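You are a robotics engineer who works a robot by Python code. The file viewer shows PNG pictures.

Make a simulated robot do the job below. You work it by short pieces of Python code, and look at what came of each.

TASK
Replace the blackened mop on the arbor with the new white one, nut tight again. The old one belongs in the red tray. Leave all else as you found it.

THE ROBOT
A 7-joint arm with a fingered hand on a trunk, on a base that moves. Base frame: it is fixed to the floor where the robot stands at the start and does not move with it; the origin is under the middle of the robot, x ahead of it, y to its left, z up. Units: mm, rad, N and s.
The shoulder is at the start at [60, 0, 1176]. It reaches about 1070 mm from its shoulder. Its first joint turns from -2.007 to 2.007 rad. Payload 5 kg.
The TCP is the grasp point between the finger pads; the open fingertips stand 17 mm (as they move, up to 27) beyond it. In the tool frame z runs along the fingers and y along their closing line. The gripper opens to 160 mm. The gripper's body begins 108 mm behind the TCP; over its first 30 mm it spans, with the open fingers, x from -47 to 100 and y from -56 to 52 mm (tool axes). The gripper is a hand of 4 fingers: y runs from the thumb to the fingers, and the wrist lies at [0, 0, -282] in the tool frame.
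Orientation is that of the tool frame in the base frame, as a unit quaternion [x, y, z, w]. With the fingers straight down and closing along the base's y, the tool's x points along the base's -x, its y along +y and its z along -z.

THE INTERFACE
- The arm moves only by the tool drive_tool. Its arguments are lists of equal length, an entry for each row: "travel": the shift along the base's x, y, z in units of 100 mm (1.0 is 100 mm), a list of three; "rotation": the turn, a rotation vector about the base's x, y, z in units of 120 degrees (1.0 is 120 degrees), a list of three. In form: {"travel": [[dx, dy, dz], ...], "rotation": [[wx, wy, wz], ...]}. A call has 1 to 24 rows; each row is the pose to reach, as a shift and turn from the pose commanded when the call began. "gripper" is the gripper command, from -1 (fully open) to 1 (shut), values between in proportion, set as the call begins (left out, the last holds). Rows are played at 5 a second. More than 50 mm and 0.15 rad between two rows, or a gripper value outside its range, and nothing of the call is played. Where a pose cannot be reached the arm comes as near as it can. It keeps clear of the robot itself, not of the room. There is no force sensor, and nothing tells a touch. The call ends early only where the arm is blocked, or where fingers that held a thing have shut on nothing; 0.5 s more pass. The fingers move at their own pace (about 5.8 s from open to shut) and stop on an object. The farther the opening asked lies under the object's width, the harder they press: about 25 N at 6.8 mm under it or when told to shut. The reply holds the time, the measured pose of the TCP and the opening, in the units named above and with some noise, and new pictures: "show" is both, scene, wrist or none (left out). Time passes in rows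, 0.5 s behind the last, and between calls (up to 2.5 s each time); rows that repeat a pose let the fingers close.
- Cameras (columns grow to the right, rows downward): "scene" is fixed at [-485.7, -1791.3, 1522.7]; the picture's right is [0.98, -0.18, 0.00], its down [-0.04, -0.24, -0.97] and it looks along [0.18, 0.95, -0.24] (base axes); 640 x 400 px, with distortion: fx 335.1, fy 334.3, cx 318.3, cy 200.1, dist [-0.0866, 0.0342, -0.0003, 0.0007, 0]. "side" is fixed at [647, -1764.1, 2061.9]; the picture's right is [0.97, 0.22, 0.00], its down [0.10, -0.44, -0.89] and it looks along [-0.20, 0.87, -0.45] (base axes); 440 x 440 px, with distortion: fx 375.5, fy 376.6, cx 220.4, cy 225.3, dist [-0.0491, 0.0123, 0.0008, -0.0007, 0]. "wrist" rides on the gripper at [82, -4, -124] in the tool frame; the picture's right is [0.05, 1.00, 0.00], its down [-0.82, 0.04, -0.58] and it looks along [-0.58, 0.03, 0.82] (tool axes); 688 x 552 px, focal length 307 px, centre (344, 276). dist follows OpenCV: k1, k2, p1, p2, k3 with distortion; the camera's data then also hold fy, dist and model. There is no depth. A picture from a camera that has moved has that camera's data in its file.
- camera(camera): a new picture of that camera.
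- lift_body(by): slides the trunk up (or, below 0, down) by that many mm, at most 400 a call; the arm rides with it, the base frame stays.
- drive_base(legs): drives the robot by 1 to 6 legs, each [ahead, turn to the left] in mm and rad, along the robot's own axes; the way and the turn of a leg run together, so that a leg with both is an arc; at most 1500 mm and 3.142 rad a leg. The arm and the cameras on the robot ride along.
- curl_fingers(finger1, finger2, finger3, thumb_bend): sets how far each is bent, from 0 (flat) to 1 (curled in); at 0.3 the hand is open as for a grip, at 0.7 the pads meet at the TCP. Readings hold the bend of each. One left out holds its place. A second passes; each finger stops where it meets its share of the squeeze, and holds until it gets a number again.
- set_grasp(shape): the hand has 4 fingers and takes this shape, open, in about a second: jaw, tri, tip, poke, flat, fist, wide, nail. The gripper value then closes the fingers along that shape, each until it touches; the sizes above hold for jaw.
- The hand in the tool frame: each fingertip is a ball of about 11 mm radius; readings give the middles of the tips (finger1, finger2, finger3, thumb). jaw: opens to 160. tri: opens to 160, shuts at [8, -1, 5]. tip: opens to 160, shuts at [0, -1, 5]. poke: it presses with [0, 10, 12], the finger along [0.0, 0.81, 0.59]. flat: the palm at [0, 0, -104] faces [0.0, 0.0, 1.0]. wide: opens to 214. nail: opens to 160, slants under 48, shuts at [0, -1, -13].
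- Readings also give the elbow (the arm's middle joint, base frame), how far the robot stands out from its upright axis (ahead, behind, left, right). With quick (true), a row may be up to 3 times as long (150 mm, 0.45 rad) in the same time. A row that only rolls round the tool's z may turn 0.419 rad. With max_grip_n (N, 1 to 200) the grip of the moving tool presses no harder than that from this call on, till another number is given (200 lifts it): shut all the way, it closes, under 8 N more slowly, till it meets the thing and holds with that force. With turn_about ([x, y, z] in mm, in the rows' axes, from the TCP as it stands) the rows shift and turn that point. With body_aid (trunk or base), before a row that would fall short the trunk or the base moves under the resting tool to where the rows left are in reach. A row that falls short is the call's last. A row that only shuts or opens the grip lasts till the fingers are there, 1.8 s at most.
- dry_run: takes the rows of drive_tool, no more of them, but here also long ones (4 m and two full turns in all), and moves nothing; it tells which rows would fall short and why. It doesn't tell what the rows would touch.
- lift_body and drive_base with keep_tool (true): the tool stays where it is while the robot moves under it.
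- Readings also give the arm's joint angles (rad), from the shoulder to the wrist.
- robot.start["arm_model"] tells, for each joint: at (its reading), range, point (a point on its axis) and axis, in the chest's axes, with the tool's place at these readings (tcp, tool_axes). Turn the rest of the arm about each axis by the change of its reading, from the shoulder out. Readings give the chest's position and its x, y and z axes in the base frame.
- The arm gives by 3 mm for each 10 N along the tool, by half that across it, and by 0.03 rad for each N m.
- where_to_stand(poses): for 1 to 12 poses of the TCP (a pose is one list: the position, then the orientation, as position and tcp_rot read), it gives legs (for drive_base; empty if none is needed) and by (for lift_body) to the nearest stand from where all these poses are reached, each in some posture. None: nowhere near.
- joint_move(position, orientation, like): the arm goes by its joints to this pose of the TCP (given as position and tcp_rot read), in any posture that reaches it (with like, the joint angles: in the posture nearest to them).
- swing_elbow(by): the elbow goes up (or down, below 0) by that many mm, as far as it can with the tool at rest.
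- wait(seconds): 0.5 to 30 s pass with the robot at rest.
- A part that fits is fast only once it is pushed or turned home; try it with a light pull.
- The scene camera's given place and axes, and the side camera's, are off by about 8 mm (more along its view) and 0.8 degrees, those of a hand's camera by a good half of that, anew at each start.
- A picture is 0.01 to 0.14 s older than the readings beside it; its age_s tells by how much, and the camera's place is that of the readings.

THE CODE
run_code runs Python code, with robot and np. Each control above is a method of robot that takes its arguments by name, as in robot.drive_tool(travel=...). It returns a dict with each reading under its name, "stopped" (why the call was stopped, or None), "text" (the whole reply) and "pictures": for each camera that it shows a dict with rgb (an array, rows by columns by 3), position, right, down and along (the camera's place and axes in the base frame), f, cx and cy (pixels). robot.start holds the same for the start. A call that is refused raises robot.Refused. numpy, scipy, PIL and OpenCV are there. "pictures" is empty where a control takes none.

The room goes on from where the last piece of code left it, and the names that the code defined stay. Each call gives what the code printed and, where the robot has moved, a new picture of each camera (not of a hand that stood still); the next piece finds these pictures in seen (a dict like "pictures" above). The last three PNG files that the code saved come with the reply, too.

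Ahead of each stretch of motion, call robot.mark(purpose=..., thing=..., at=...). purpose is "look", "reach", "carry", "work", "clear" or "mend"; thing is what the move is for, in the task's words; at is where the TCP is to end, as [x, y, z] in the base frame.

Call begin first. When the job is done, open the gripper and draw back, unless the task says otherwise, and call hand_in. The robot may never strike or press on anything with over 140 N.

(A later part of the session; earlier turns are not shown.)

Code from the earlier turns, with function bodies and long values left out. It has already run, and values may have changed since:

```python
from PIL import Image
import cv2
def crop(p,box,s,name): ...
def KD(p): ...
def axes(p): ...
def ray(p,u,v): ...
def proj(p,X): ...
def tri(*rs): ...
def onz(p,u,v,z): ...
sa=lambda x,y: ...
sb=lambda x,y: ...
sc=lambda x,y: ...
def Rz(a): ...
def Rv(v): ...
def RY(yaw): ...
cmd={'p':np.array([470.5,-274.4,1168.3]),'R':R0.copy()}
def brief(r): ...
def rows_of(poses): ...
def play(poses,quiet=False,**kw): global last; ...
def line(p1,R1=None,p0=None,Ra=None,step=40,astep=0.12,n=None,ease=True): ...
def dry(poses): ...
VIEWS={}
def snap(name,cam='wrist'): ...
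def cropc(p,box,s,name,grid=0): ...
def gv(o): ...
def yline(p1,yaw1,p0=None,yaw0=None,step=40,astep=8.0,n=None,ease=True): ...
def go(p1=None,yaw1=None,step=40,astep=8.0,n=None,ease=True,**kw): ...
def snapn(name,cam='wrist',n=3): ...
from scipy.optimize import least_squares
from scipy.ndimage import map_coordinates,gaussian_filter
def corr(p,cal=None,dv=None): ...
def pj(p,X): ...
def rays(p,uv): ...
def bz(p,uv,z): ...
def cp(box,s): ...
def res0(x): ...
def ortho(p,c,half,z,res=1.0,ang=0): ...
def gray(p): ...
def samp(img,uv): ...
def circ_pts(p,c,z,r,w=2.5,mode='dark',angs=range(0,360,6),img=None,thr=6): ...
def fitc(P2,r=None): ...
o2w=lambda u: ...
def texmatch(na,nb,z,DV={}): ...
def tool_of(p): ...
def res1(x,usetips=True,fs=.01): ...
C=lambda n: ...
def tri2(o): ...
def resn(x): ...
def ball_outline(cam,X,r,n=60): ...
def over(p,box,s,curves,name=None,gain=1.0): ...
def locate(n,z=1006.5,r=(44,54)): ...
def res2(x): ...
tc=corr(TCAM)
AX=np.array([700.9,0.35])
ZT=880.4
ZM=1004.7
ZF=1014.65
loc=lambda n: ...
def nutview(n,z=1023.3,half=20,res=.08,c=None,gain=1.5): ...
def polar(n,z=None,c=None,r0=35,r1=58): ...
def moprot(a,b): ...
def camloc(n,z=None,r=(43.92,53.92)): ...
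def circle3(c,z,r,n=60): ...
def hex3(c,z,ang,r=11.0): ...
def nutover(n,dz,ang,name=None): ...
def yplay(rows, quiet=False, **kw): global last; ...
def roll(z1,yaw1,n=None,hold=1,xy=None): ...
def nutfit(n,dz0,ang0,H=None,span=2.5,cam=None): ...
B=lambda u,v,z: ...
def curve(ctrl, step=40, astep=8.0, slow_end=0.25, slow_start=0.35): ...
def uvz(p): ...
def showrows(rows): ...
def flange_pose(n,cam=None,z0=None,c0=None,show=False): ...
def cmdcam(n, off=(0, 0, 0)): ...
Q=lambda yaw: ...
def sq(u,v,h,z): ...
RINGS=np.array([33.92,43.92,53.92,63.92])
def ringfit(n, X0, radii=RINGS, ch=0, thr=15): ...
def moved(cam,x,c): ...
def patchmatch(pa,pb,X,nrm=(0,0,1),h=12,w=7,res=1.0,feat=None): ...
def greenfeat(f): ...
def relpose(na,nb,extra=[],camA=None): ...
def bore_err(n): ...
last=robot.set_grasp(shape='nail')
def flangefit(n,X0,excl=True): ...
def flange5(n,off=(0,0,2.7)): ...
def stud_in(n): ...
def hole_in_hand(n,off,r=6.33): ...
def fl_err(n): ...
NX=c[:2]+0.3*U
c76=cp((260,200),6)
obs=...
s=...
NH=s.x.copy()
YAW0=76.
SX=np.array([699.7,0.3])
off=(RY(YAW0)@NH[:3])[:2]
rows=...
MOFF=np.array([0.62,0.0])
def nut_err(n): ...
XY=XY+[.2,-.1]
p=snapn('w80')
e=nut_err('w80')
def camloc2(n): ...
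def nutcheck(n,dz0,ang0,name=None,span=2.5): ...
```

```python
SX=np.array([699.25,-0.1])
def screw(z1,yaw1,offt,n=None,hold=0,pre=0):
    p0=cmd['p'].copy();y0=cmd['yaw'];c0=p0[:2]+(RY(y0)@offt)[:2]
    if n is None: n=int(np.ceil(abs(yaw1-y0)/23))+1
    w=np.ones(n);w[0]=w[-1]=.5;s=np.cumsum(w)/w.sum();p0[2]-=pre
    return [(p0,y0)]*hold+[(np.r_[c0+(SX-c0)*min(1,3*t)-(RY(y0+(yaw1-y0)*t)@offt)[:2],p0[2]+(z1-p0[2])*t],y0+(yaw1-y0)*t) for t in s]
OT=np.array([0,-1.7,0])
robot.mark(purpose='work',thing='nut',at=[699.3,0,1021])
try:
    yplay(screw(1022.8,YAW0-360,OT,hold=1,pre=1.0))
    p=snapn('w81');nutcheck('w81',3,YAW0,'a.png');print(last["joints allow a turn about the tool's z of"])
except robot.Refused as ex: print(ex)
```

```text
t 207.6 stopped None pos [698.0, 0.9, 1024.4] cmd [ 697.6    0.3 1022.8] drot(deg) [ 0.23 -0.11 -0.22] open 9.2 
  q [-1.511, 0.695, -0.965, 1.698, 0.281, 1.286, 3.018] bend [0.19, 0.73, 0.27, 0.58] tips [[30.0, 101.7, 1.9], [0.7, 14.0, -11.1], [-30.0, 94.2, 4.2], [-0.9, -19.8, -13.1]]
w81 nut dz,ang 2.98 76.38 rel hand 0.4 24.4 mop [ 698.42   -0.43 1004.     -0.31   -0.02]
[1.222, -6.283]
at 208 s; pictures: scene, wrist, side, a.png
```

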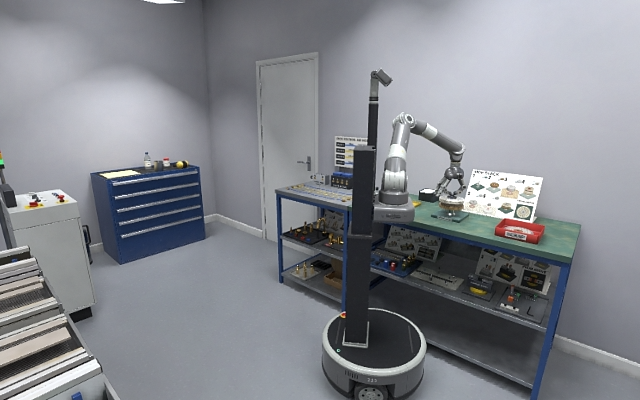

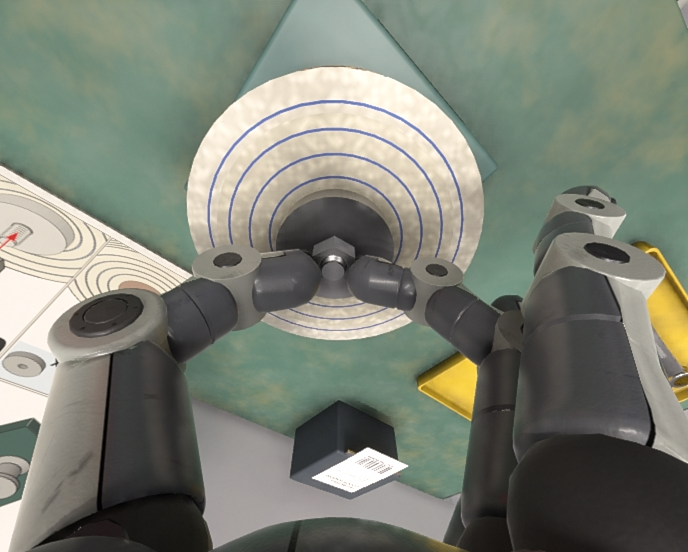

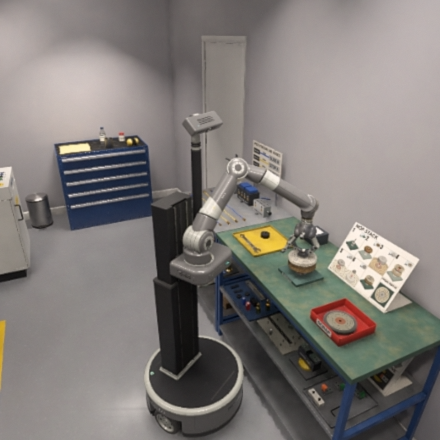

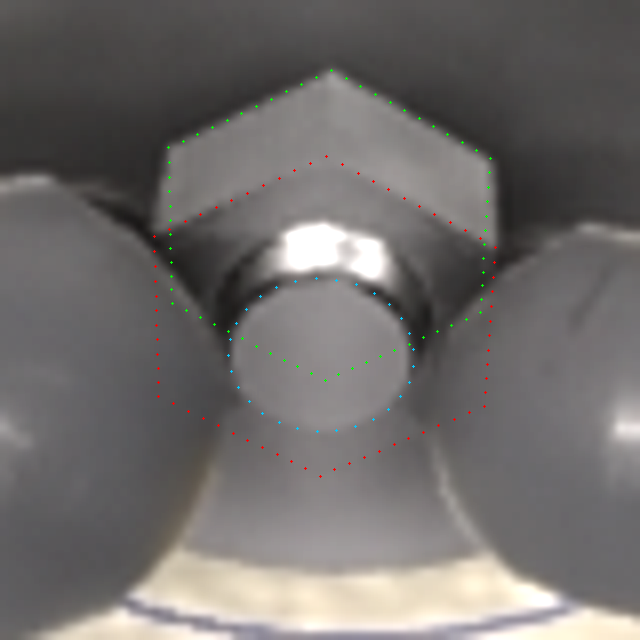

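```python
OT=np.array([0,-1.0,0]);SX=np.array([699.1,-0.3])
yplay(screw(1023.5,YAW0,OT,hold=1),gripper=gv(25),quiet=True)
snapn('w82');a=nutcheck('w82',3,YAW0)
yplay(screw(1021.5,YAW0-360,OT,hold=2),gripper=1.0,max_grip_n=12)
snapn('w83');b=nutcheck('w83',1.5,YAW0)
Image.fromarray(np.hstack([a,b])).save('a.png')
```

```text
w82 nut dz,ang 3.11 75.34 rel hand -0.7 21.4 mop [ 698.39   -0.32 1004.71   -0.1     0.08]
t 217.5 stopped None pos [698.8, 1.6, 1021.7] cmd [ 698.1   -0.1 1021.5] drot(deg) [ 0.41  0.03 -0.38] open 9.2 
  q [-1.564, 0.756, -1.066, 1.702, 0.358, 1.337, 2.937] bend [0.27, 0.73, 0.23, 0.57] tips [[29.9, 95.2, 4.2], [0.3, 14.7, -10.8], [-30.1, 99.8, 3.7], [0.3, -20.0, -14.0]]
w83 nut dz,ang 1.32 74.61 rel hand -1.4 22.5 mop [ 699.01   -0.42 1004.67   -0.39    0.02]
at 218 s; pictures: scene, wrist, side, a.png
```

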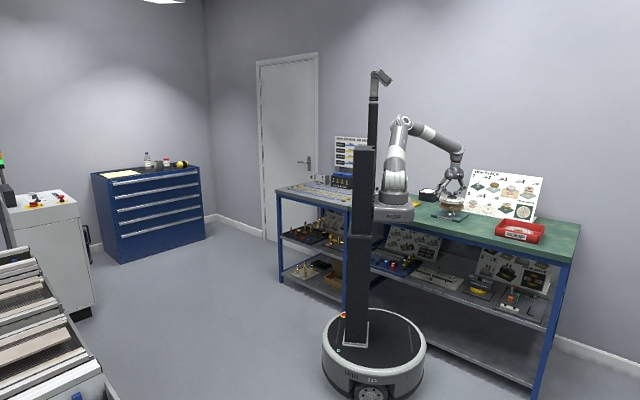

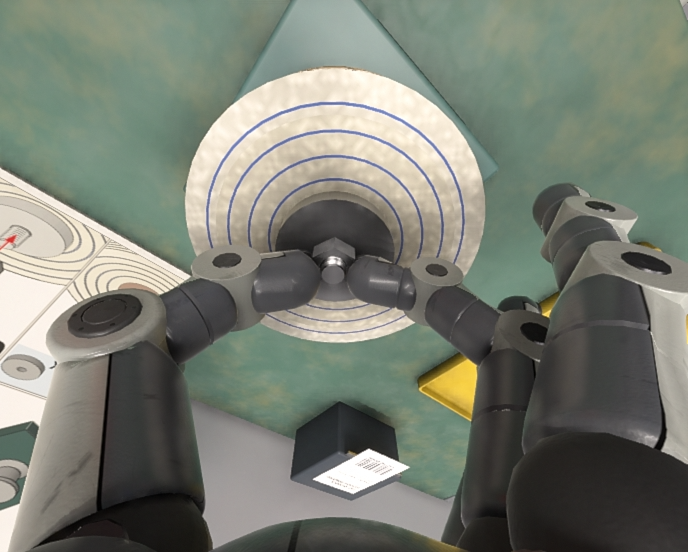

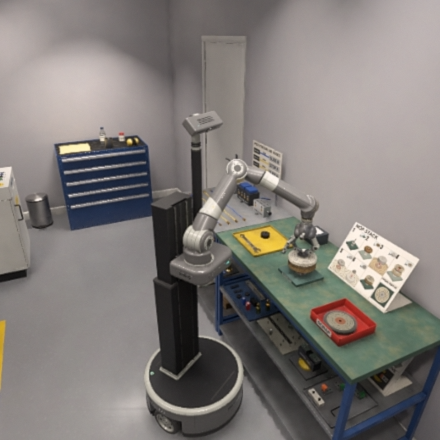

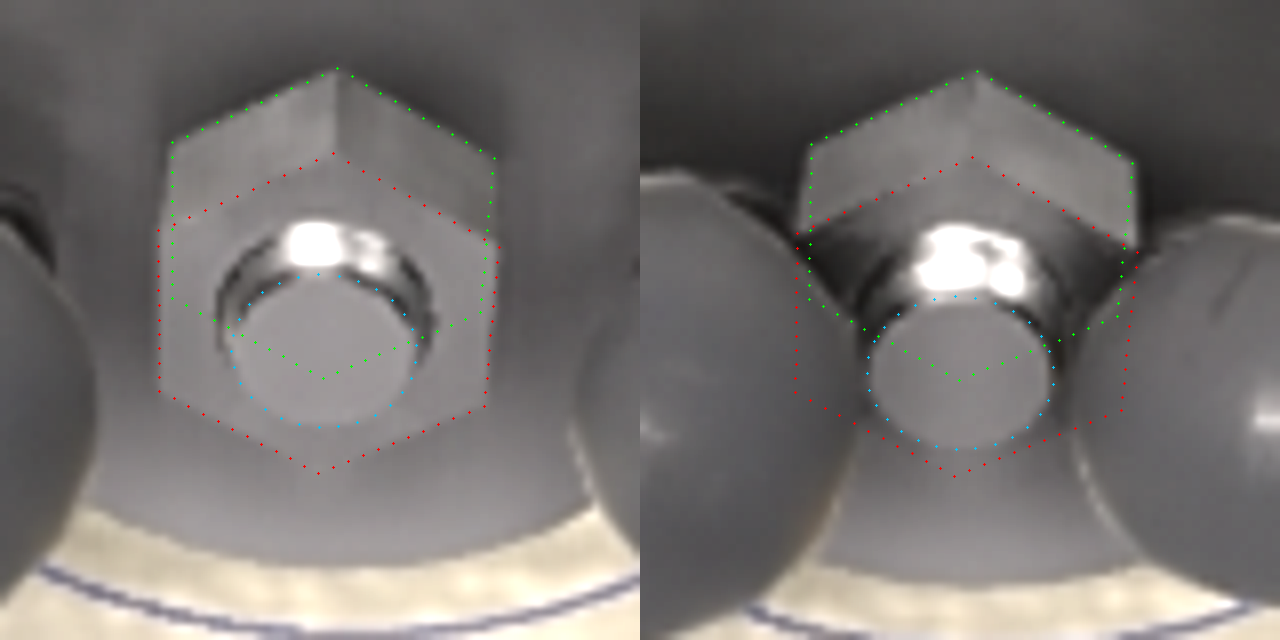

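```python
OT=np.array([0,-1.3,0])
yplay(screw(1022.0,YAW0,OT,hold=1),gripper=gv(25),quiet=True)
snapn('w84');a=nutcheck('w84',1.5,YAW0)
yplay(screw(1020.0,YAW0-290,OT,hold=2),gripper=1.0,max_grip_n=20)
snapn('w85');b=nutcheck('w85',.3,YAW0-290,span=1.5)
Image.fromarray(np.hstack([a,b])).save('a.png')
```

```text
w84 nut dz,ang 1.41 75.07 rel hand -0.9 19.2 mop [ 698.11   -0.25 1004.27   -0.34    0.13]
t 226.8 stopped None pos [699.7, -1.2, 1020.6] cmd [ 698.4   -1.4 1020. ] drot(deg) [ 0.18  0.19 -0.08] open 7.8 
  q [-1.374, 0.606, -0.75, 1.702, 0.145, 1.204, 1.934] bend [0.23, 0.73, 0.23, 0.57] tips [[29.7, 98.5, 3.0], [0.0, 13.9, -11.2], [-30.2, 99.5, 1.9], [-0.3, -19.3, -13.3]]
w85 nut dz,ang 0.11 -214.01 rel hand -0.0 29.2 mop [ 698.79    0.3  1003.91   -0.19   -0.06]
at 227 s; pictures: scene, wrist, side, a.png
```

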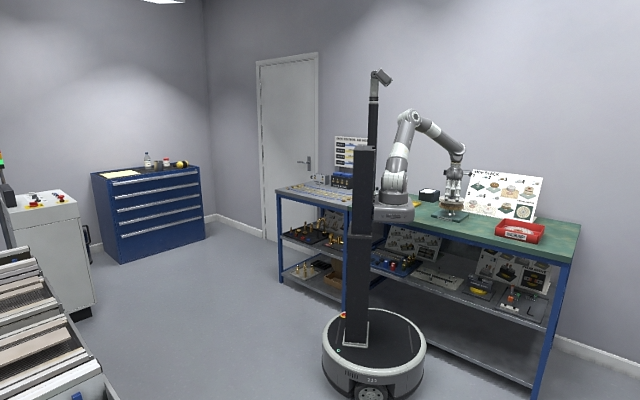

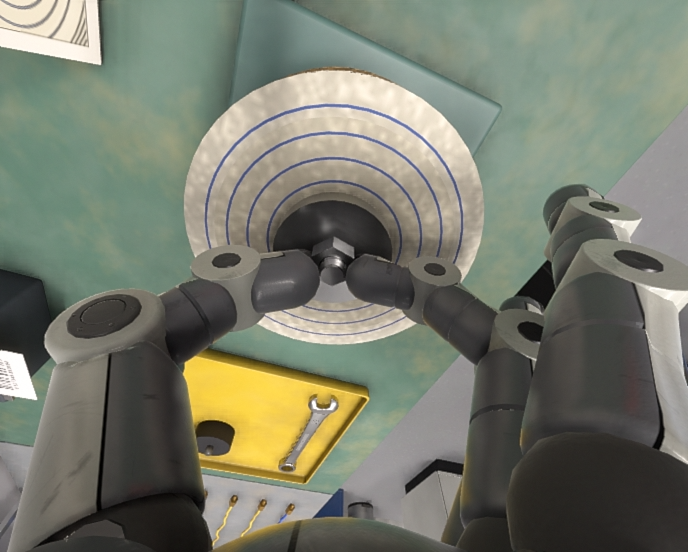

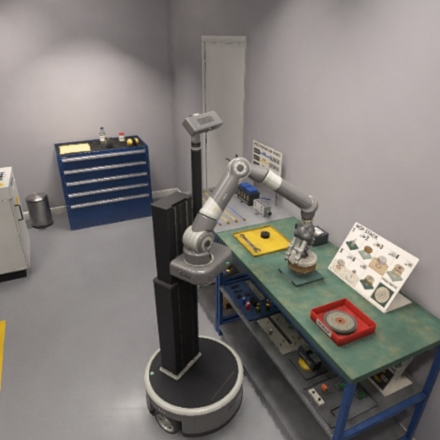

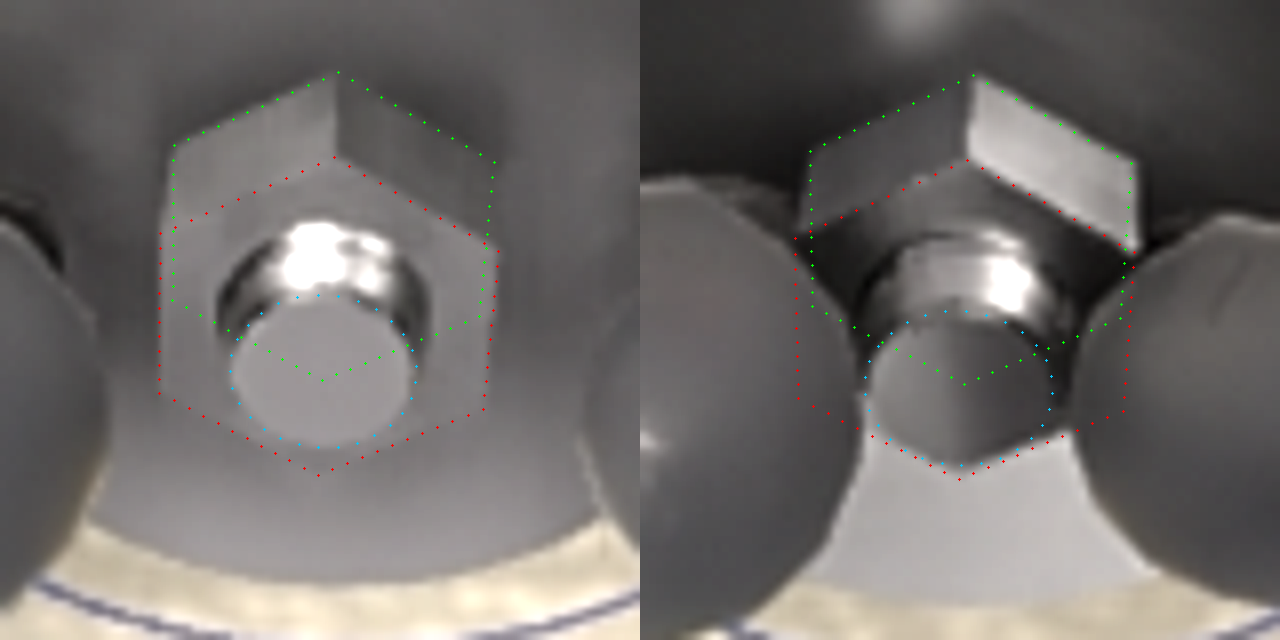

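```python
ims=[];ang=-214.
for i in range(5):
    y=cmd['yaw']-22
    yplay(screw(cmd['p'][2]-.1,y,OT,n=3),gripper=1.0,max_grip_n=200)
    n=f't{i}';snapn(n);c,m=camloc2(n);f=nutfit(n,0,y+8,cam=c,span=1.0,H=9.9);ims.append(nutcheck(n,0,y+8,span=1.0))
    lag=f[0][1]-y
    if lag>4: break
Image.fromarray(np.hstack(ims[-2:])).save('a.png')
```

```text
t 227.7 stopped None pos [698.1, -1.6, 1020.9] cmd [ 698.    -1.  1019.9] drot(deg) [ 0.1  -0.05 -0.21] open 7.2 
  q [-1.438, 0.642, -0.848, 1.702, 0.206, 1.234, 2.26] bend [0.23, 0.73, 0.23, 0.57] tips [[29.7, 98.5, 3.0], [0.0, 13.9, -11.2], [-30.2, 99.5, 1.9], [-0.3, -19.3, -13.3]]
t0 nut dz,ang -0.09 -235.98 rel hand 0.0 26.4 mop [ 698.72    0.06 1003.71    0.03   -0.01]
t 228.7 stopped None pos [698.3, -0.5, 1020.4] cmd [ 697.8   -0.6 1019.8] drot(deg) [ 0.34 -0.13 -0.14] open 7.1 
  q [-1.497, 0.686, -0.944, 1.705, 0.276, 1.267, 2.573] bend [0.23, 0.73, 0.23, 0.57] tips [[29.7, 98.5, 3.0], [0.0, 13.9, -11.2], [-30.2, 99.5, 1.9], [-0.3, -19.3, -13.3]]
t1 nut dz,ang -0.19 -258.24 rel hand -0.2 17.8 mop [ 698.84   -0.15 1003.69   -0.41    0.13]
t 229.6 stopped None pos [697.7, 0.2, 1021.2] cmd [ 697.8   -0.1 1019.7] drot(deg) [ 0.15 -0.18 -0.07] open 7.1 
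  q [-1.573, 0.766, -1.08, 1.703, 0.365, 1.342, 2.855] bend [0.23, 0.73, 0.23, 0.57] tips [[29.7, 98.5, 3.0], [-0.5, 14.0, -10.1], [-30.2, 99.5, 1.9], [-0.3, -19.3, -13.3]]
t2 nut dz,ang -0.22 -280.15 rel hand -0.1 21.6 mop [ 698.89   -0.28 1003.62   -0.1     0.15]
t 230.4 stopped None pos [697.5, 2.2, 1019.9] cmd [ 698.     0.4 1019.6] drot(deg) [ 0.21 -0.14  0.05] open 6.8 
  q [-1.677, 0.965, -1.33, 1.705, 0.534, 1.538, 3.018] bend [0.23, 0.73, 0.23, 0.58] tips [[29.7, 98.5, 3.0], [-0.5, 14.0, -10.1], [-30.2, 99.5, 1.9], [-0.3, -19.3, -13.3]]
t3 nut dz,ang -0.3 -302.25 rel hand -0.2 26.7 mop [ 698.78   -0.48 1003.51   -0.31    0.32]
t 231.4 stopped None pos [698.6, 2.0, 1020.7] cmd [ 698.3    0.8 1019.5] drot(deg) [ 0.04 -0.11  0.11] open 6.5 
  q [-1.698, 1.374, -1.698, 1.698, 0.668, 2.053, 3.012] bend [0.23, 0.73, 0.23, 0.58] tips [[29.7, 98.5, 3.0], [-0.5, 14.0, -10.1], [-30.2, 99.5, 1.9], [-0.3, -19.3, -13.3]]
t4 nut dz,ang -0.34 -324.2 rel hand -0.2 29.5 mop [ 698.83   -0.62 1003.37   -0.11    0.08]
at 231 s; pictures: scene, wrist, side, a.png
```

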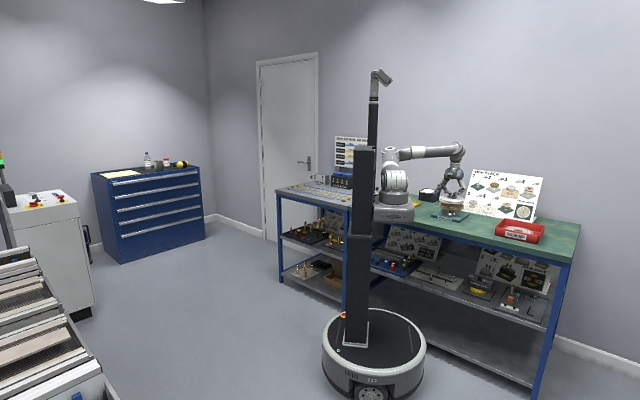

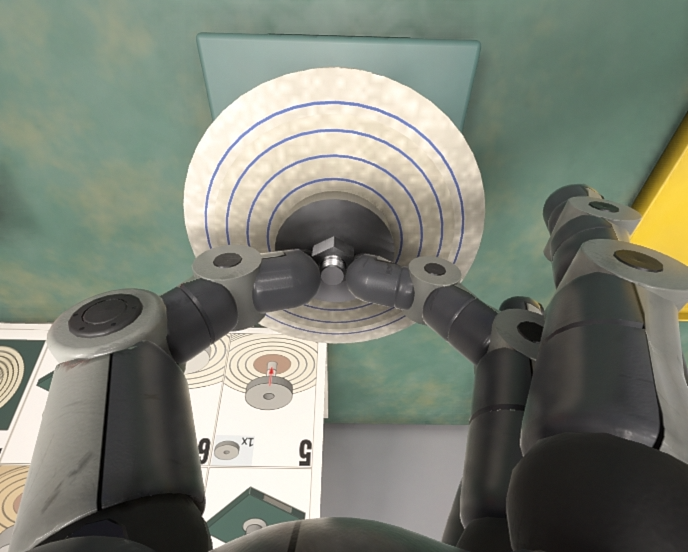

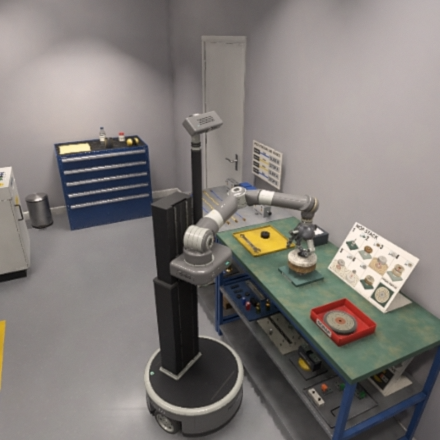

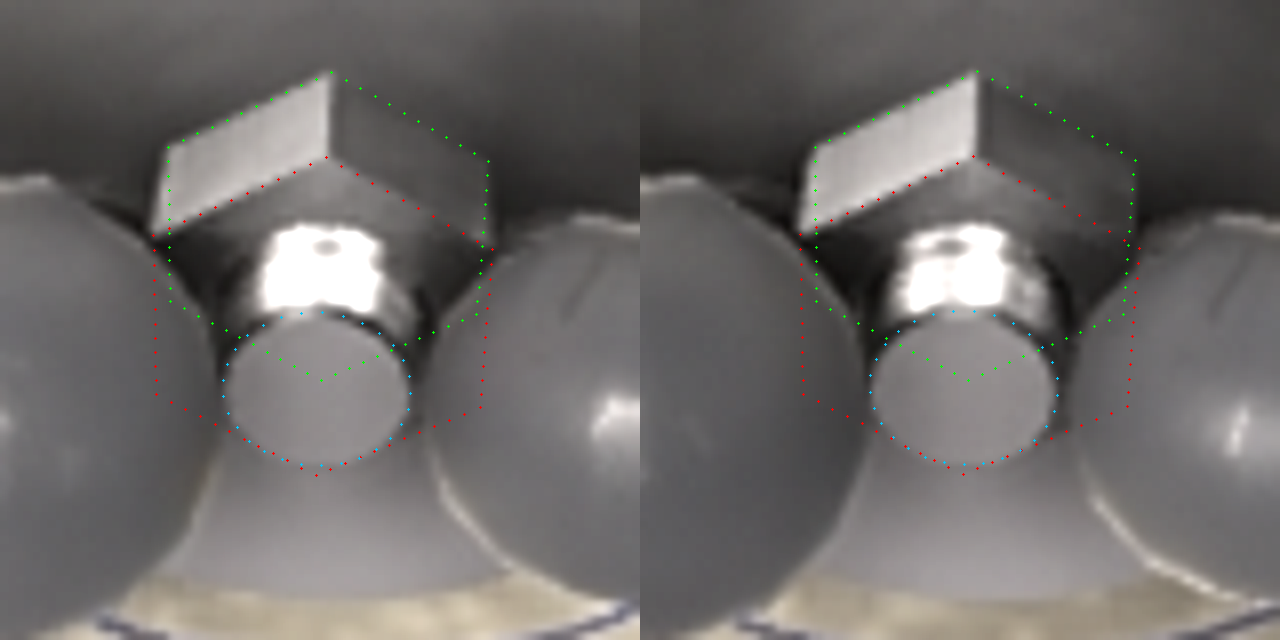

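```python
def polar2(n):
    p,m=camloc2(n);c=AX-MOFF;a=np.radians(np.arange(0,360,.5));rr=np.array([r for r in np.arange(36,72,.5) if np.min(abs(RINGS-r))>1.8])
    Qp=np.stack([c[0]+rr[:,None]*np.cos(a),c[1]+rr[:,None]*np.sin(a),np.full((len(rr),len(a)),ZM)],-1).reshape(-1,3);uv=pj(p,Qp)
    f=p['rgb'].astype(float);g=np.log(samp(f[...,2],uv)).reshape(len(rr),-1);mm=(((samp(f[...,0],uv)-samp(f[...,2],uv))>10)&(samp(f[...,0],uv)>150)).reshape(len(rr),-1)
    mm=gaussian_filter(mm*1.,(0,6),mode='wrap')>.9
    return np.clip(g-gaussian_filter(g,(0,8),mode='wrap'),-.08,.08)*mm
def moprot2(a,b):
    A,Bq=polar2(a),polar2(b);c=np.fft.irfft((np.fft.rfft(Bq)*np.conj(np.fft.rfft(A))).sum(0));return c.argmax()*.5,round(c.max()/np.sqrt((A*A).sum()*(Bq*Bq).sum()),2)
for n in ('w85','t0','t1','t2','t3','t4'): print(n,moprot2('w84',n))
def flat(n,cam,z,half=14,res=.06):
    yaw=np.degrees(np.arctan2(-VIEWS[n]['cmdR'][1,0],-VIEWS[n]['cmdR'][0,0]));im=ortho(cam,AX,half,z,res,ang=yaw+90)[0];im=(255*(im/255.)**.7).astype(np.uint8).copy();k=im.shape[0]//2
    cv2.line(im,(k-8,k),(k+8,k),(255,0,0));cv2.line(im,(k,k-8),(k,k+8),(255,0,0))
    for t in np.linspace(0,6.283,24): cv2.circle(im,(int(k+5.2/res*np.cos(t)),int(k+5.2/res*np.sin(t))),1,(0,200,255),-1)
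    return im
L=[('w7',camloc('w7')),('w10',camloc('w10')),('w85',camloc2('w85')[0]),('t4',camloc2('t4')[0])]
ii=[flat(n,c,1030.9,10,.04) for n,c in L]
Image.fromarray(np.vstack([np.hstack(ii[:2]),np.hstack(ii[2:])])).save('a.png')
for n,a in (('w4',37),('w5',37),('w6',37),('w7',37),('w8',37),('w9',37),('w10',53),('w11',53),('w12',84),('w13',51),('w14',51)): print(n,nutfit(n,.5,a,H=9.9,span=1.5))
```

```text
w85 (np.float64(0.5), np.float64(0.42))
t0 (np.float64(0.5), np.float64(0.45))
t1 (np.float64(0.5), np.float64(0.59))
t2 (np.float64(0.0), np.float64(0.8))
t3 (np.float64(0.0), np.float64(0.65))
t4 (np.float64(359.5), np.float64(0.53))
w4 (array([ 0.25, 37.35,  9.42]), np.float64(15.2))
w5 (array([-0.19, 36.49,  9.78]), np.float64(14.5))
w6 (array([-0.12, 36.68,  9.89]), np.float64(18.9))
w7 (array([-0.2 , 36.96,  9.74]), np.float64(17.1))
w8 (array([-0.22, 37.3 ,  9.67]), np.float64(19.4))
w9 (array([-0.18, 37.55,  9.75]), np.float64(22.2))
w10 (array([-0.48, 53.63,  9.6 ]), np.float64(21.6))
w11 (array([-0.07, 55.32,  9.78]), np.float64(17.7))
w12 (array([ 0.23, 84.84,  9.41]), np.float64(34.4))
w13 (array([ 1.14, 50.67,  9.61]), np.float64(31.9))
w14 (array([ 1.21, 50.65,  9.53]), np.float64(30.2))
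at 231 s; pictures: a.png
```

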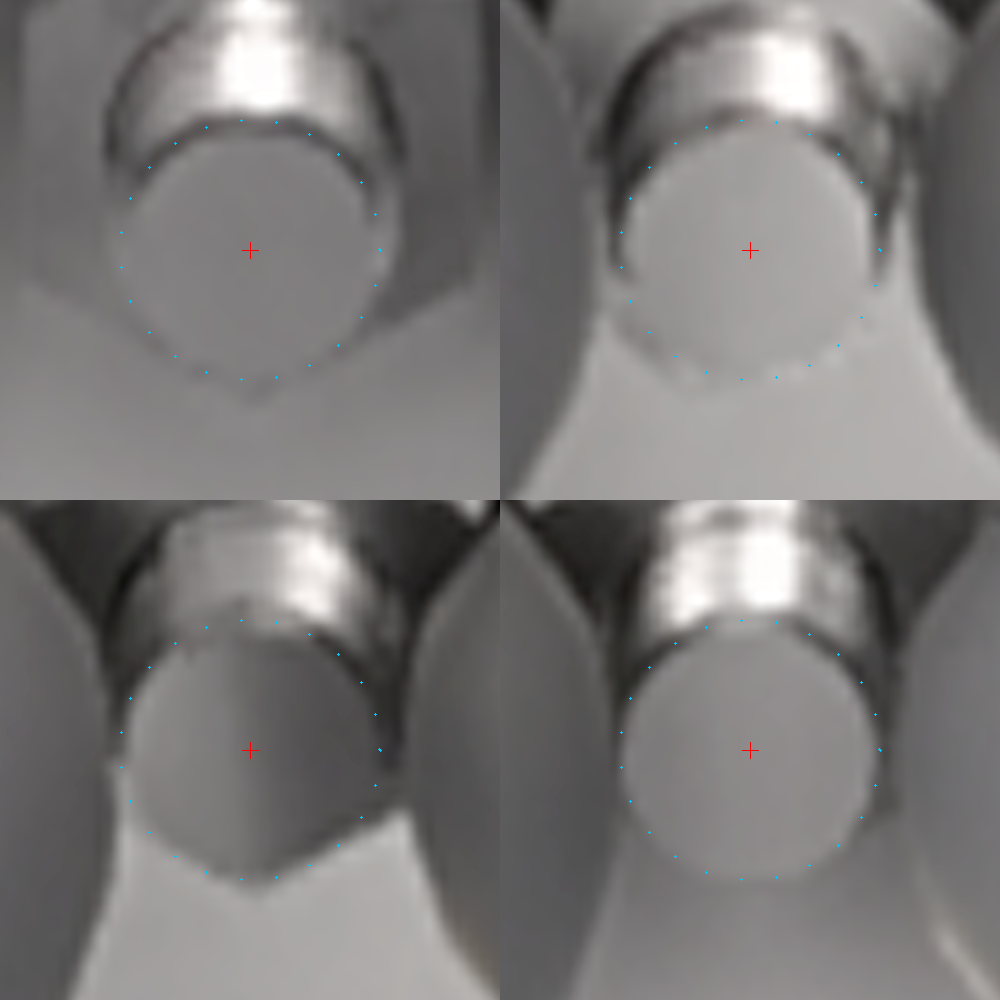

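```python
OT=np.array([0,-1.2,0])
yplay(screw(1020.3,-144.2,OT,hold=1,n=11),gripper=gv(25))
snapn('t5');ims=[nutcheck('t5',-.3,-144,span=1.0)]
for i in range(4):
    y=cmd['yaw']-20
    yplay(screw(1019.5,y,OT,n=3,hold=2 if i==0 else 0),gripper=1.0,max_grip_n=200)
    n=f't{i+6}';snapn(n);c,m=camloc2(n);f=nutfit(n,-.5,y+8,cam=c,span=1.0,H=9.9);ims.append(nutcheck(n,-.5,y+8,span=1.0))
    lag=f[0][1]-y
    if lag>3 or last['stopped']: break
Image.fromarray(np.hstack([ims[0],ims[-1]])).save('a.png')
```

```text
t 235.2 stopped None pos [700.0, -0.5, 1019.5] cmd [ 699.8   -1.3 1020.3] drot(deg) [-0.07  0.22  0.31] open 25.1 
  q [-1.552, 0.756, -1.047, 1.693, 0.339, 1.333, 0.499] bend [0.02, 0.69, 0.01, 0.54] tips [[29.6, 123.0, -13.0], [-0.3, 22.9, -10.8], [-30.5, 125.5, -14.4], [0.5, -26.6, -14.3]]
t5 nut dz,ang -0.45 -142.84 rel hand 1.4 21.0 mop [ 699.23   -0.96 1005.06    0.21   -0.11]
t 237.4 stopped None pos [700.3, -1.1, 1020.4] cmd [ 699.4   -1.5 1019.5] drot(deg) [0.  0.  0.3] open 7.5 
  q [-1.59, 0.805, -1.129, 1.696, 0.398, 1.379, 0.784] bend [0.23, 0.72, 0.25, 0.58] tips [[29.2, 99.9, 2.7], [-0.3, 14.7, -10.9], [-30.2, 97.8, 3.4], [-0.4, -18.8, -13.2]]
t6 nut dz,ang -0.23 -164.32 rel hand -0.1 17.3 mop [ 698.67   -0.31 1003.89   -0.07   -0.01]
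t 238.4 stopped None pos [699.8, -1.2, 1020.3] cmd [ 699.    -1.5 1019.5] drot(deg) [ 0.23 -0.01  0.19] open 7.5 
  q [-1.632, 0.876, -1.223, 1.7, 0.464, 1.45, 1.049] bend [0.23, 0.72, 0.27, 0.58] tips [[30.2, 99.1, 3.2], [-0.3, 14.7, -10.9], [-30.8, 94.7, 3.9], [-0.4, -18.8, -13.2]]
t7 nut dz,ang -0.31 -183.78 rel hand 0.4 25.9 mop [ 698.61   -0.36 1003.95   -0.18    0.01]
t 239.5 stopped None pos [699.3, -1.0, 1020.2] cmd [ 698.6   -1.4 1019.5] drot(deg) [-0.11  0.02  0.66] open 7.0 
  q [-1.662, 0.942, -1.3, 1.698, 0.506, 1.518, 1.326] bend [0.23, 0.72, 0.27, 0.58] tips [[30.2, 99.1, 3.2], [0.6, 16.3, -10.1], [-30.8, 94.7, 3.9], [-0.4, -18.8, -13.2]]
t8 nut dz,ang -0.46 -198.33 rel hand 5.9 29.8 mop [ 698.8    -0.54 1003.72    0.14   -0.03]
at 239 s; pictures: scene, wrist, side, a.png
```

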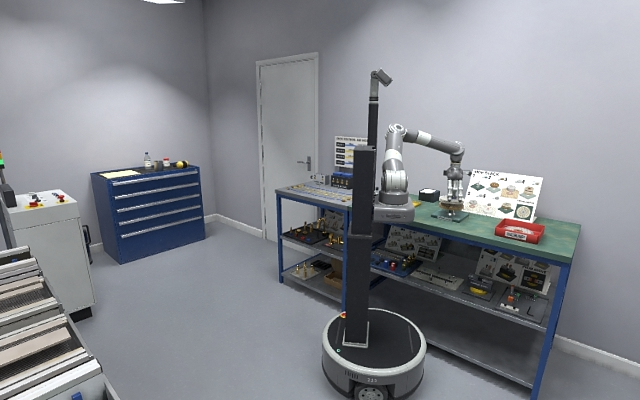

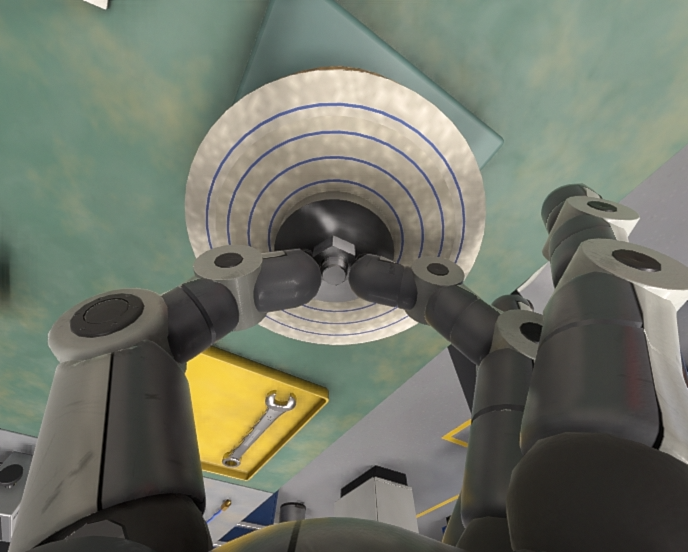

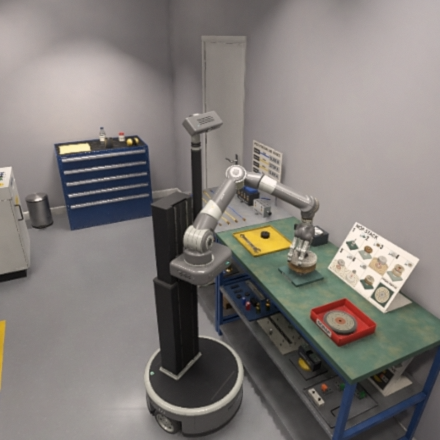

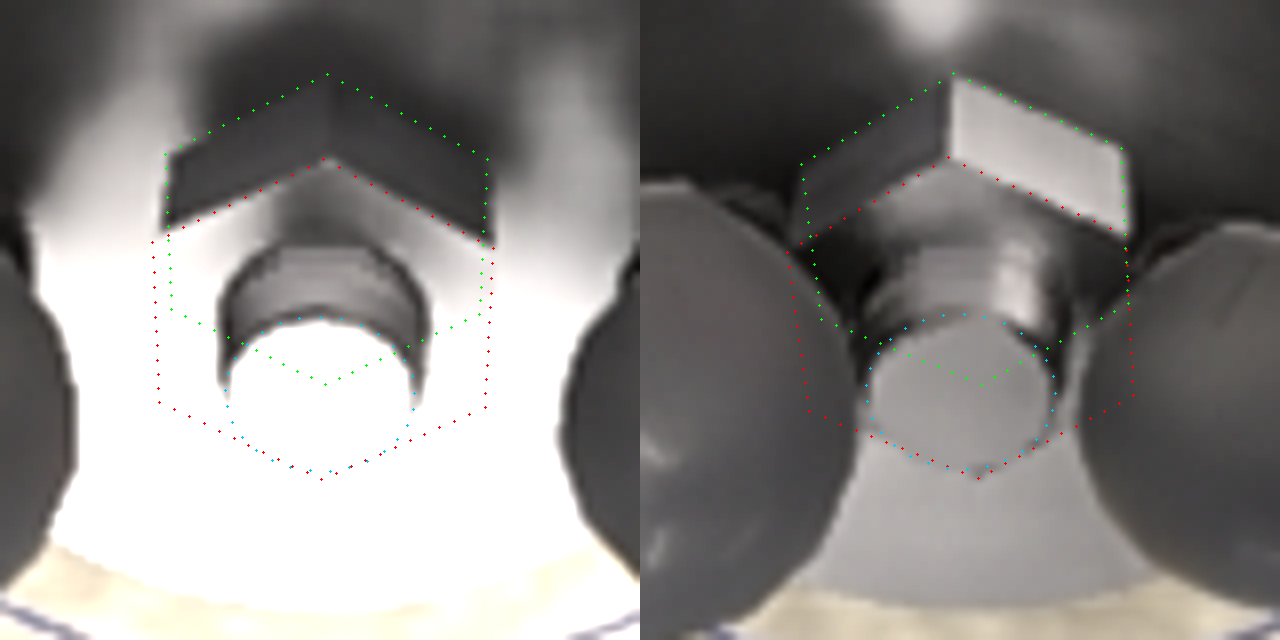

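```python
y=cmd['yaw']-11
yplay(screw(1019.5,y,OT,n=4),gripper=1.0)
snapn('t9');nutcheck('t9',-.5,-200,'a.png',span=1.0);print(moprot2('w84','t9'))
```

```text
t 240.6 stopped None pos [699.0, -0.8, 1020.7] cmd [ 698.4   -1.3 1019.5] drot(deg) [-0.03 -0.11  0.76] open 7.0 
  q [-1.676, 0.979, -1.342, 1.7, 0.532, 1.557, 1.48] bend [0.23, 0.72, 0.27, 0.58] tips [[30.2, 99.1, 3.2], [0.6, 16.3, -10.1], [-30.8, 94.7, 3.9], [0.4, -19.4, -11.7]]
t9 nut dz,ang -0.45 -198.19 rel hand 17.0 31.8 mop [ 698.81   -0.59 1003.38    0.07    0.06]
(np.float64(358.5), np.float64(0.44))
at 241 s; pictures: scene, wrist, side, a.png
```

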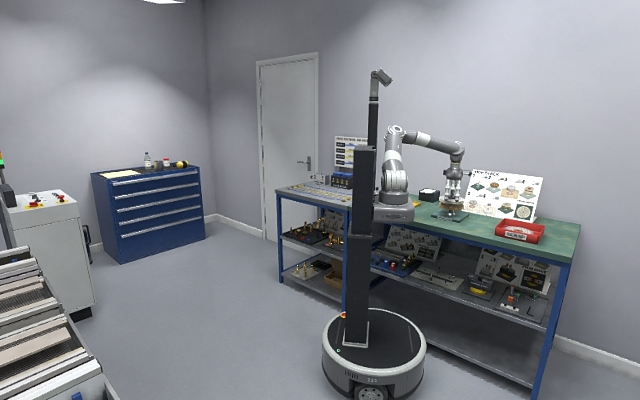

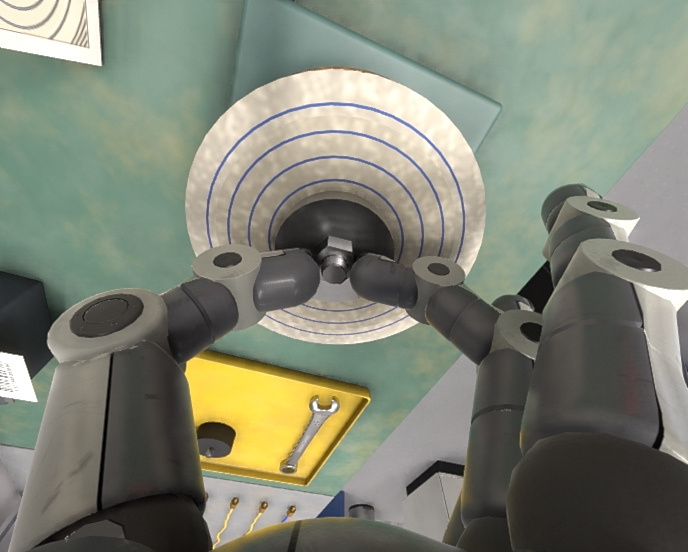

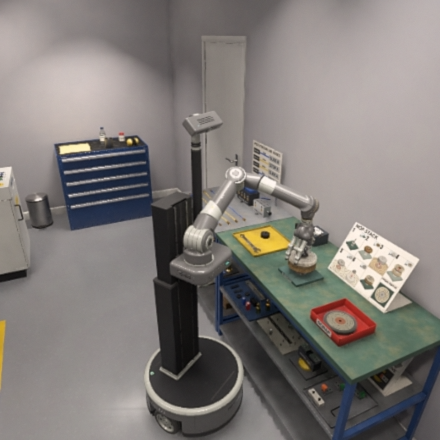

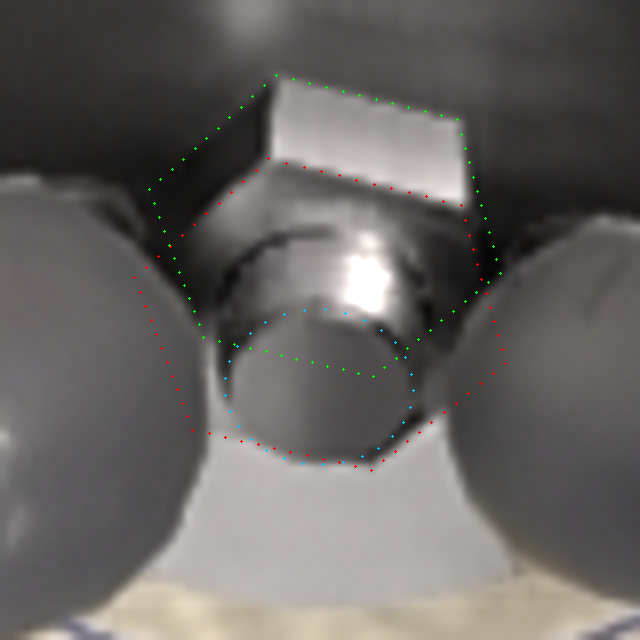

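```python
def abspose(nb):
    pb0=cmdcam(nb);x=np.zeros(6);c=VIEWS[nb]['cmdp']
    G=[(u,v) for u in range(20,680,26) for v in range(20,440,26)]
    for it in range(2):
        pb=moved(pb0,x,c);Xs=[];Us=[]
        for X in bz(pb,G,ZT):
            for n in ('w1','w2','w3','w4'):
                u=patchmatch(C(n),pb,X,h=13,w=6 if it==0 else 3,res=1.6,feat=greenfeat)
                if u is not None: Xs.append(X);Us.append(u)
        Xs,Us=np.array(Xs),np.array(Us)
        s=least_squares(lambda x:np.r_[(pj(moved(pb0,x,c),Xs)-Us).ravel()/.5,x[3:5]/.2],x,loss='cauchy');x=s.x
    return x.round(2),len(Xs)
import warnings;warnings.filterwarnings('ignore')
for n in ('w9','w10','w11','w12','w84','w85','t0','t1','t2','t3','t4','t5','t6','t7','t8','t9'):
    try: print(n,abspose(n))
    except Exception as ex: print(n,ex)
```

```text
w9 (array([ 1.08,  0.18, -0.45,  0.04, -0.03, -0.26]), 115)
w10 (array([ 0.36,  0.18,  1.08, -0.12, -0.  , -0.02]), 76)
w11 (array([ 1.05, -0.22,  1.56, -0.14, -0.09, -0.12]), 162)
w12 (array([1.71, 0.41, 1.67, 0.06, 0.11, 0.18]), 92)
w84 (array([ 2.05,  0.59,  0.45,  0.28, -0.15,  0.27]), 142)
w85 (array([ 1.37, -0.08,  0.75,  0.2 ,  0.02, -0.13]), 71)
t0 (array([ 1.53,  0.21,  0.94, -0.  , -0.  , -0.03]), 48)
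t1 (array([ 1.59,  0.49,  0.74,  0.37, -0.06, -0.13]), 66)
t2 (array([ 1.32,  0.67,  1.12,  0.09, -0.12,  0.01]), 117)
t3 (array([ 1.4 ,  0.78,  1.08,  0.28, -0.27,  0.22]), 97)
t4 (array([ 1.43,  0.97,  1.24,  0.07, -0.08,  0.04]), 115)
t5 (array([ 1.09,  1.54, -0.52, -0.25,  0.13,  0.4 ]), 135)
t6 (array([1.75, 0.69, 0.49, 0.06, 0.08, 0.15]), 114)
t7 (array([1.87, 0.9 , 0.35, 0.13, 0.07, 0.28]), 103)
t8 (array([ 1.62,  1.  ,  0.66, -0.14,  0.05,  0.71]), 95)
t9 (array([ 1.39,  0.8 ,  1.08, -0.06, -0.08,  0.86]), 75)
at 241 s; pictures: none, as the robot has not moved
```

```python
END=B(-70,0,1150)
robot.mark(purpose='clear',thing='nut',at=END.round(1).tolist())
p0=cmd['p'].copy();y0=cmd['yaw']
yplay([(p0,y0)]+[(p0+[0,0,d],y0) for d in (4,14,30)],gripper=gv(30),quiet=True)
snapn('f0');nutcheck('f0',-.5,-198,'a.png',span=1.5)
rows=curve([(np.r_[p0[:2],1110],y0+15),(END,y0+60)],step=25,slow_start=.5,slow_end=.3)
yplay(rows,gripper=-1.0)
sn=snapn('scene9','scene');sd=snapn('side9','side')
crop(sd,(220,200,440,360),5,'b.png');crop(sn,(360,130,580,270),5,'c.png')
```

```text
f0 nut dz,ang -0.0 -197.31 rel hand 17.9 32.9 mop [ 698.8     0.01 1004.72    0.1     0.14]
t 245.1 stopped None pos [645.5, -40.8, 1150.3] cmd [ 645.2  -42.1 1150. ] drot(deg) [-0.31 -0.19  0.27] open 158.8 
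  q [-1.792, 0.482, -1.293, 1.761, 0.038, 1.513, 0.716] bend [0.02, 0.3, 0.02, 0.3] tips [[29.9, 121.6, -12.9], [-0.5, 90.0, 5.7], [-30.1, 123.8, -14.9], [0.5, -93.6, 3.6]]
at 245 s; pictures: scene, wrist, side, a.png, b.png, c.png
```

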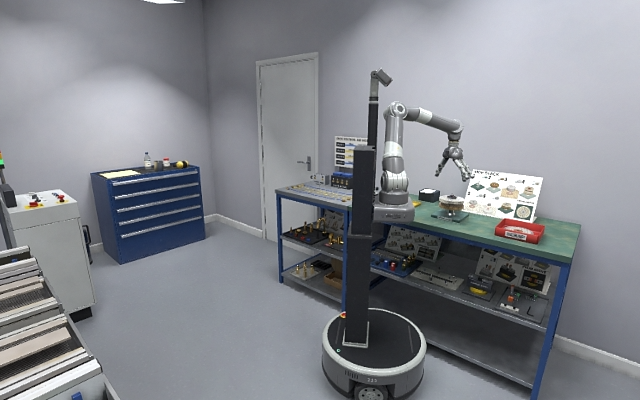

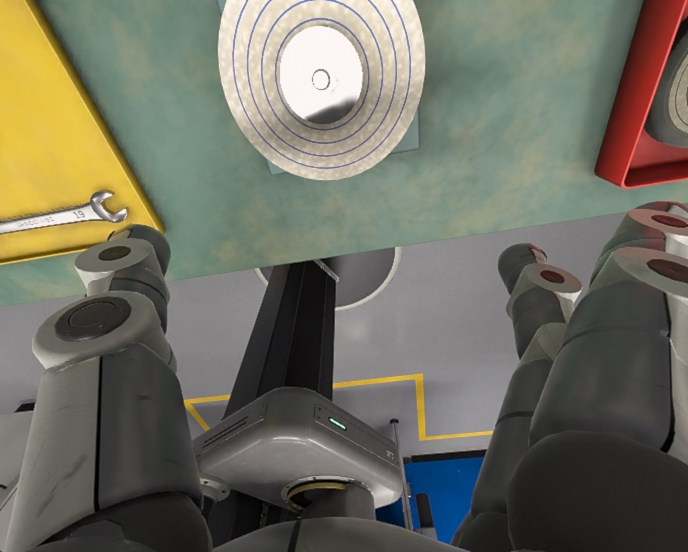

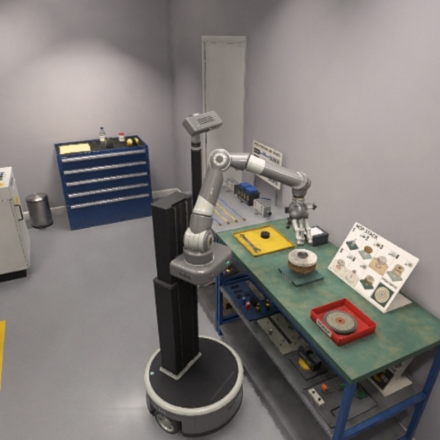

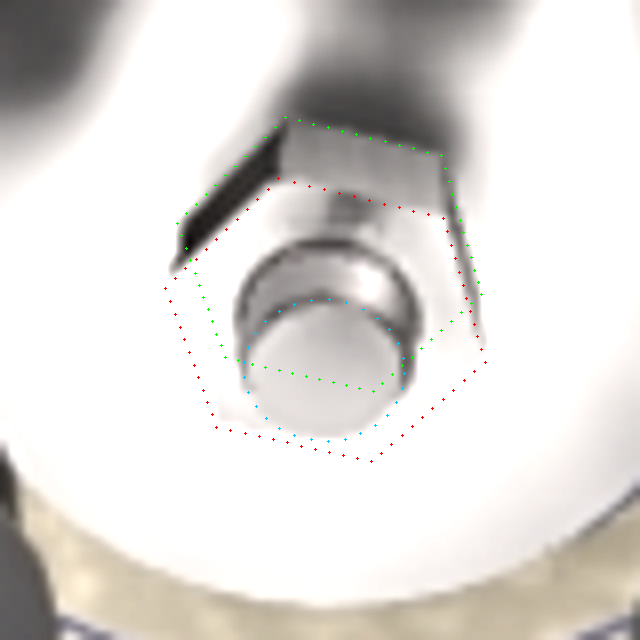

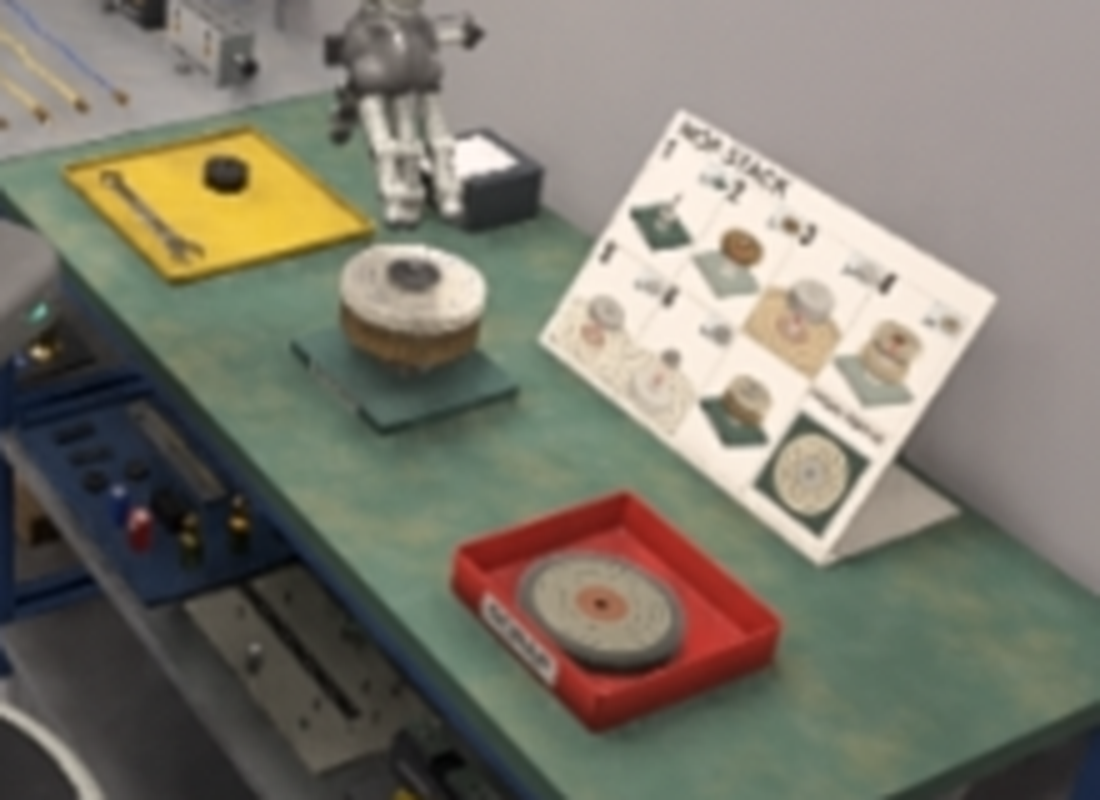

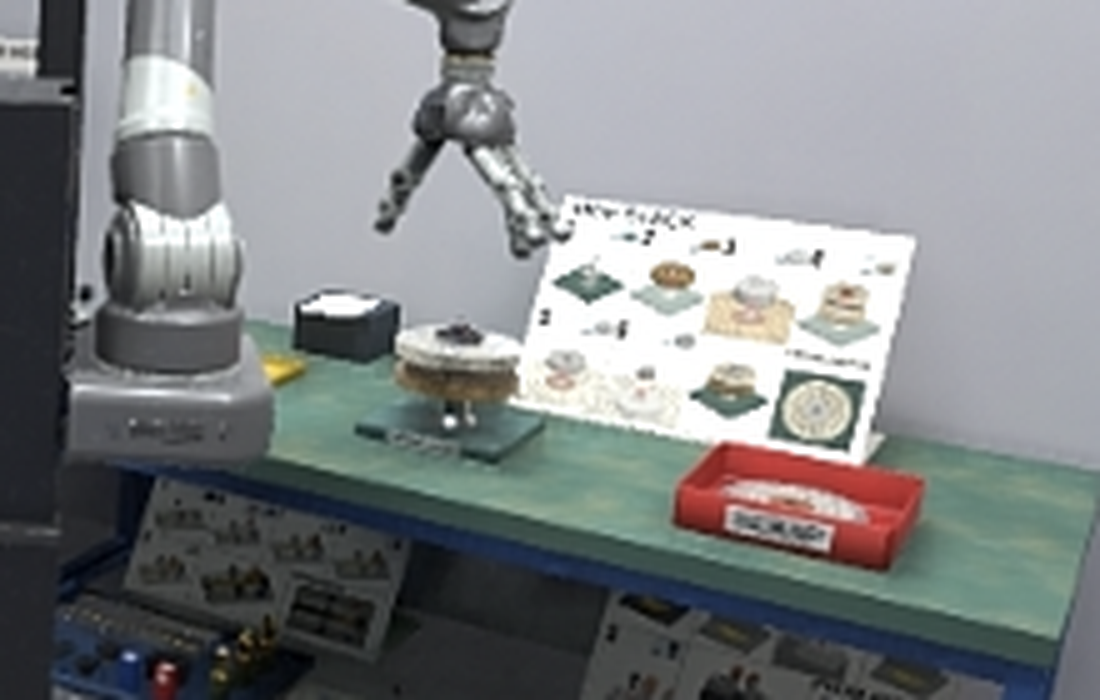

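Request:
hand_in()

```text
Handed in.
```

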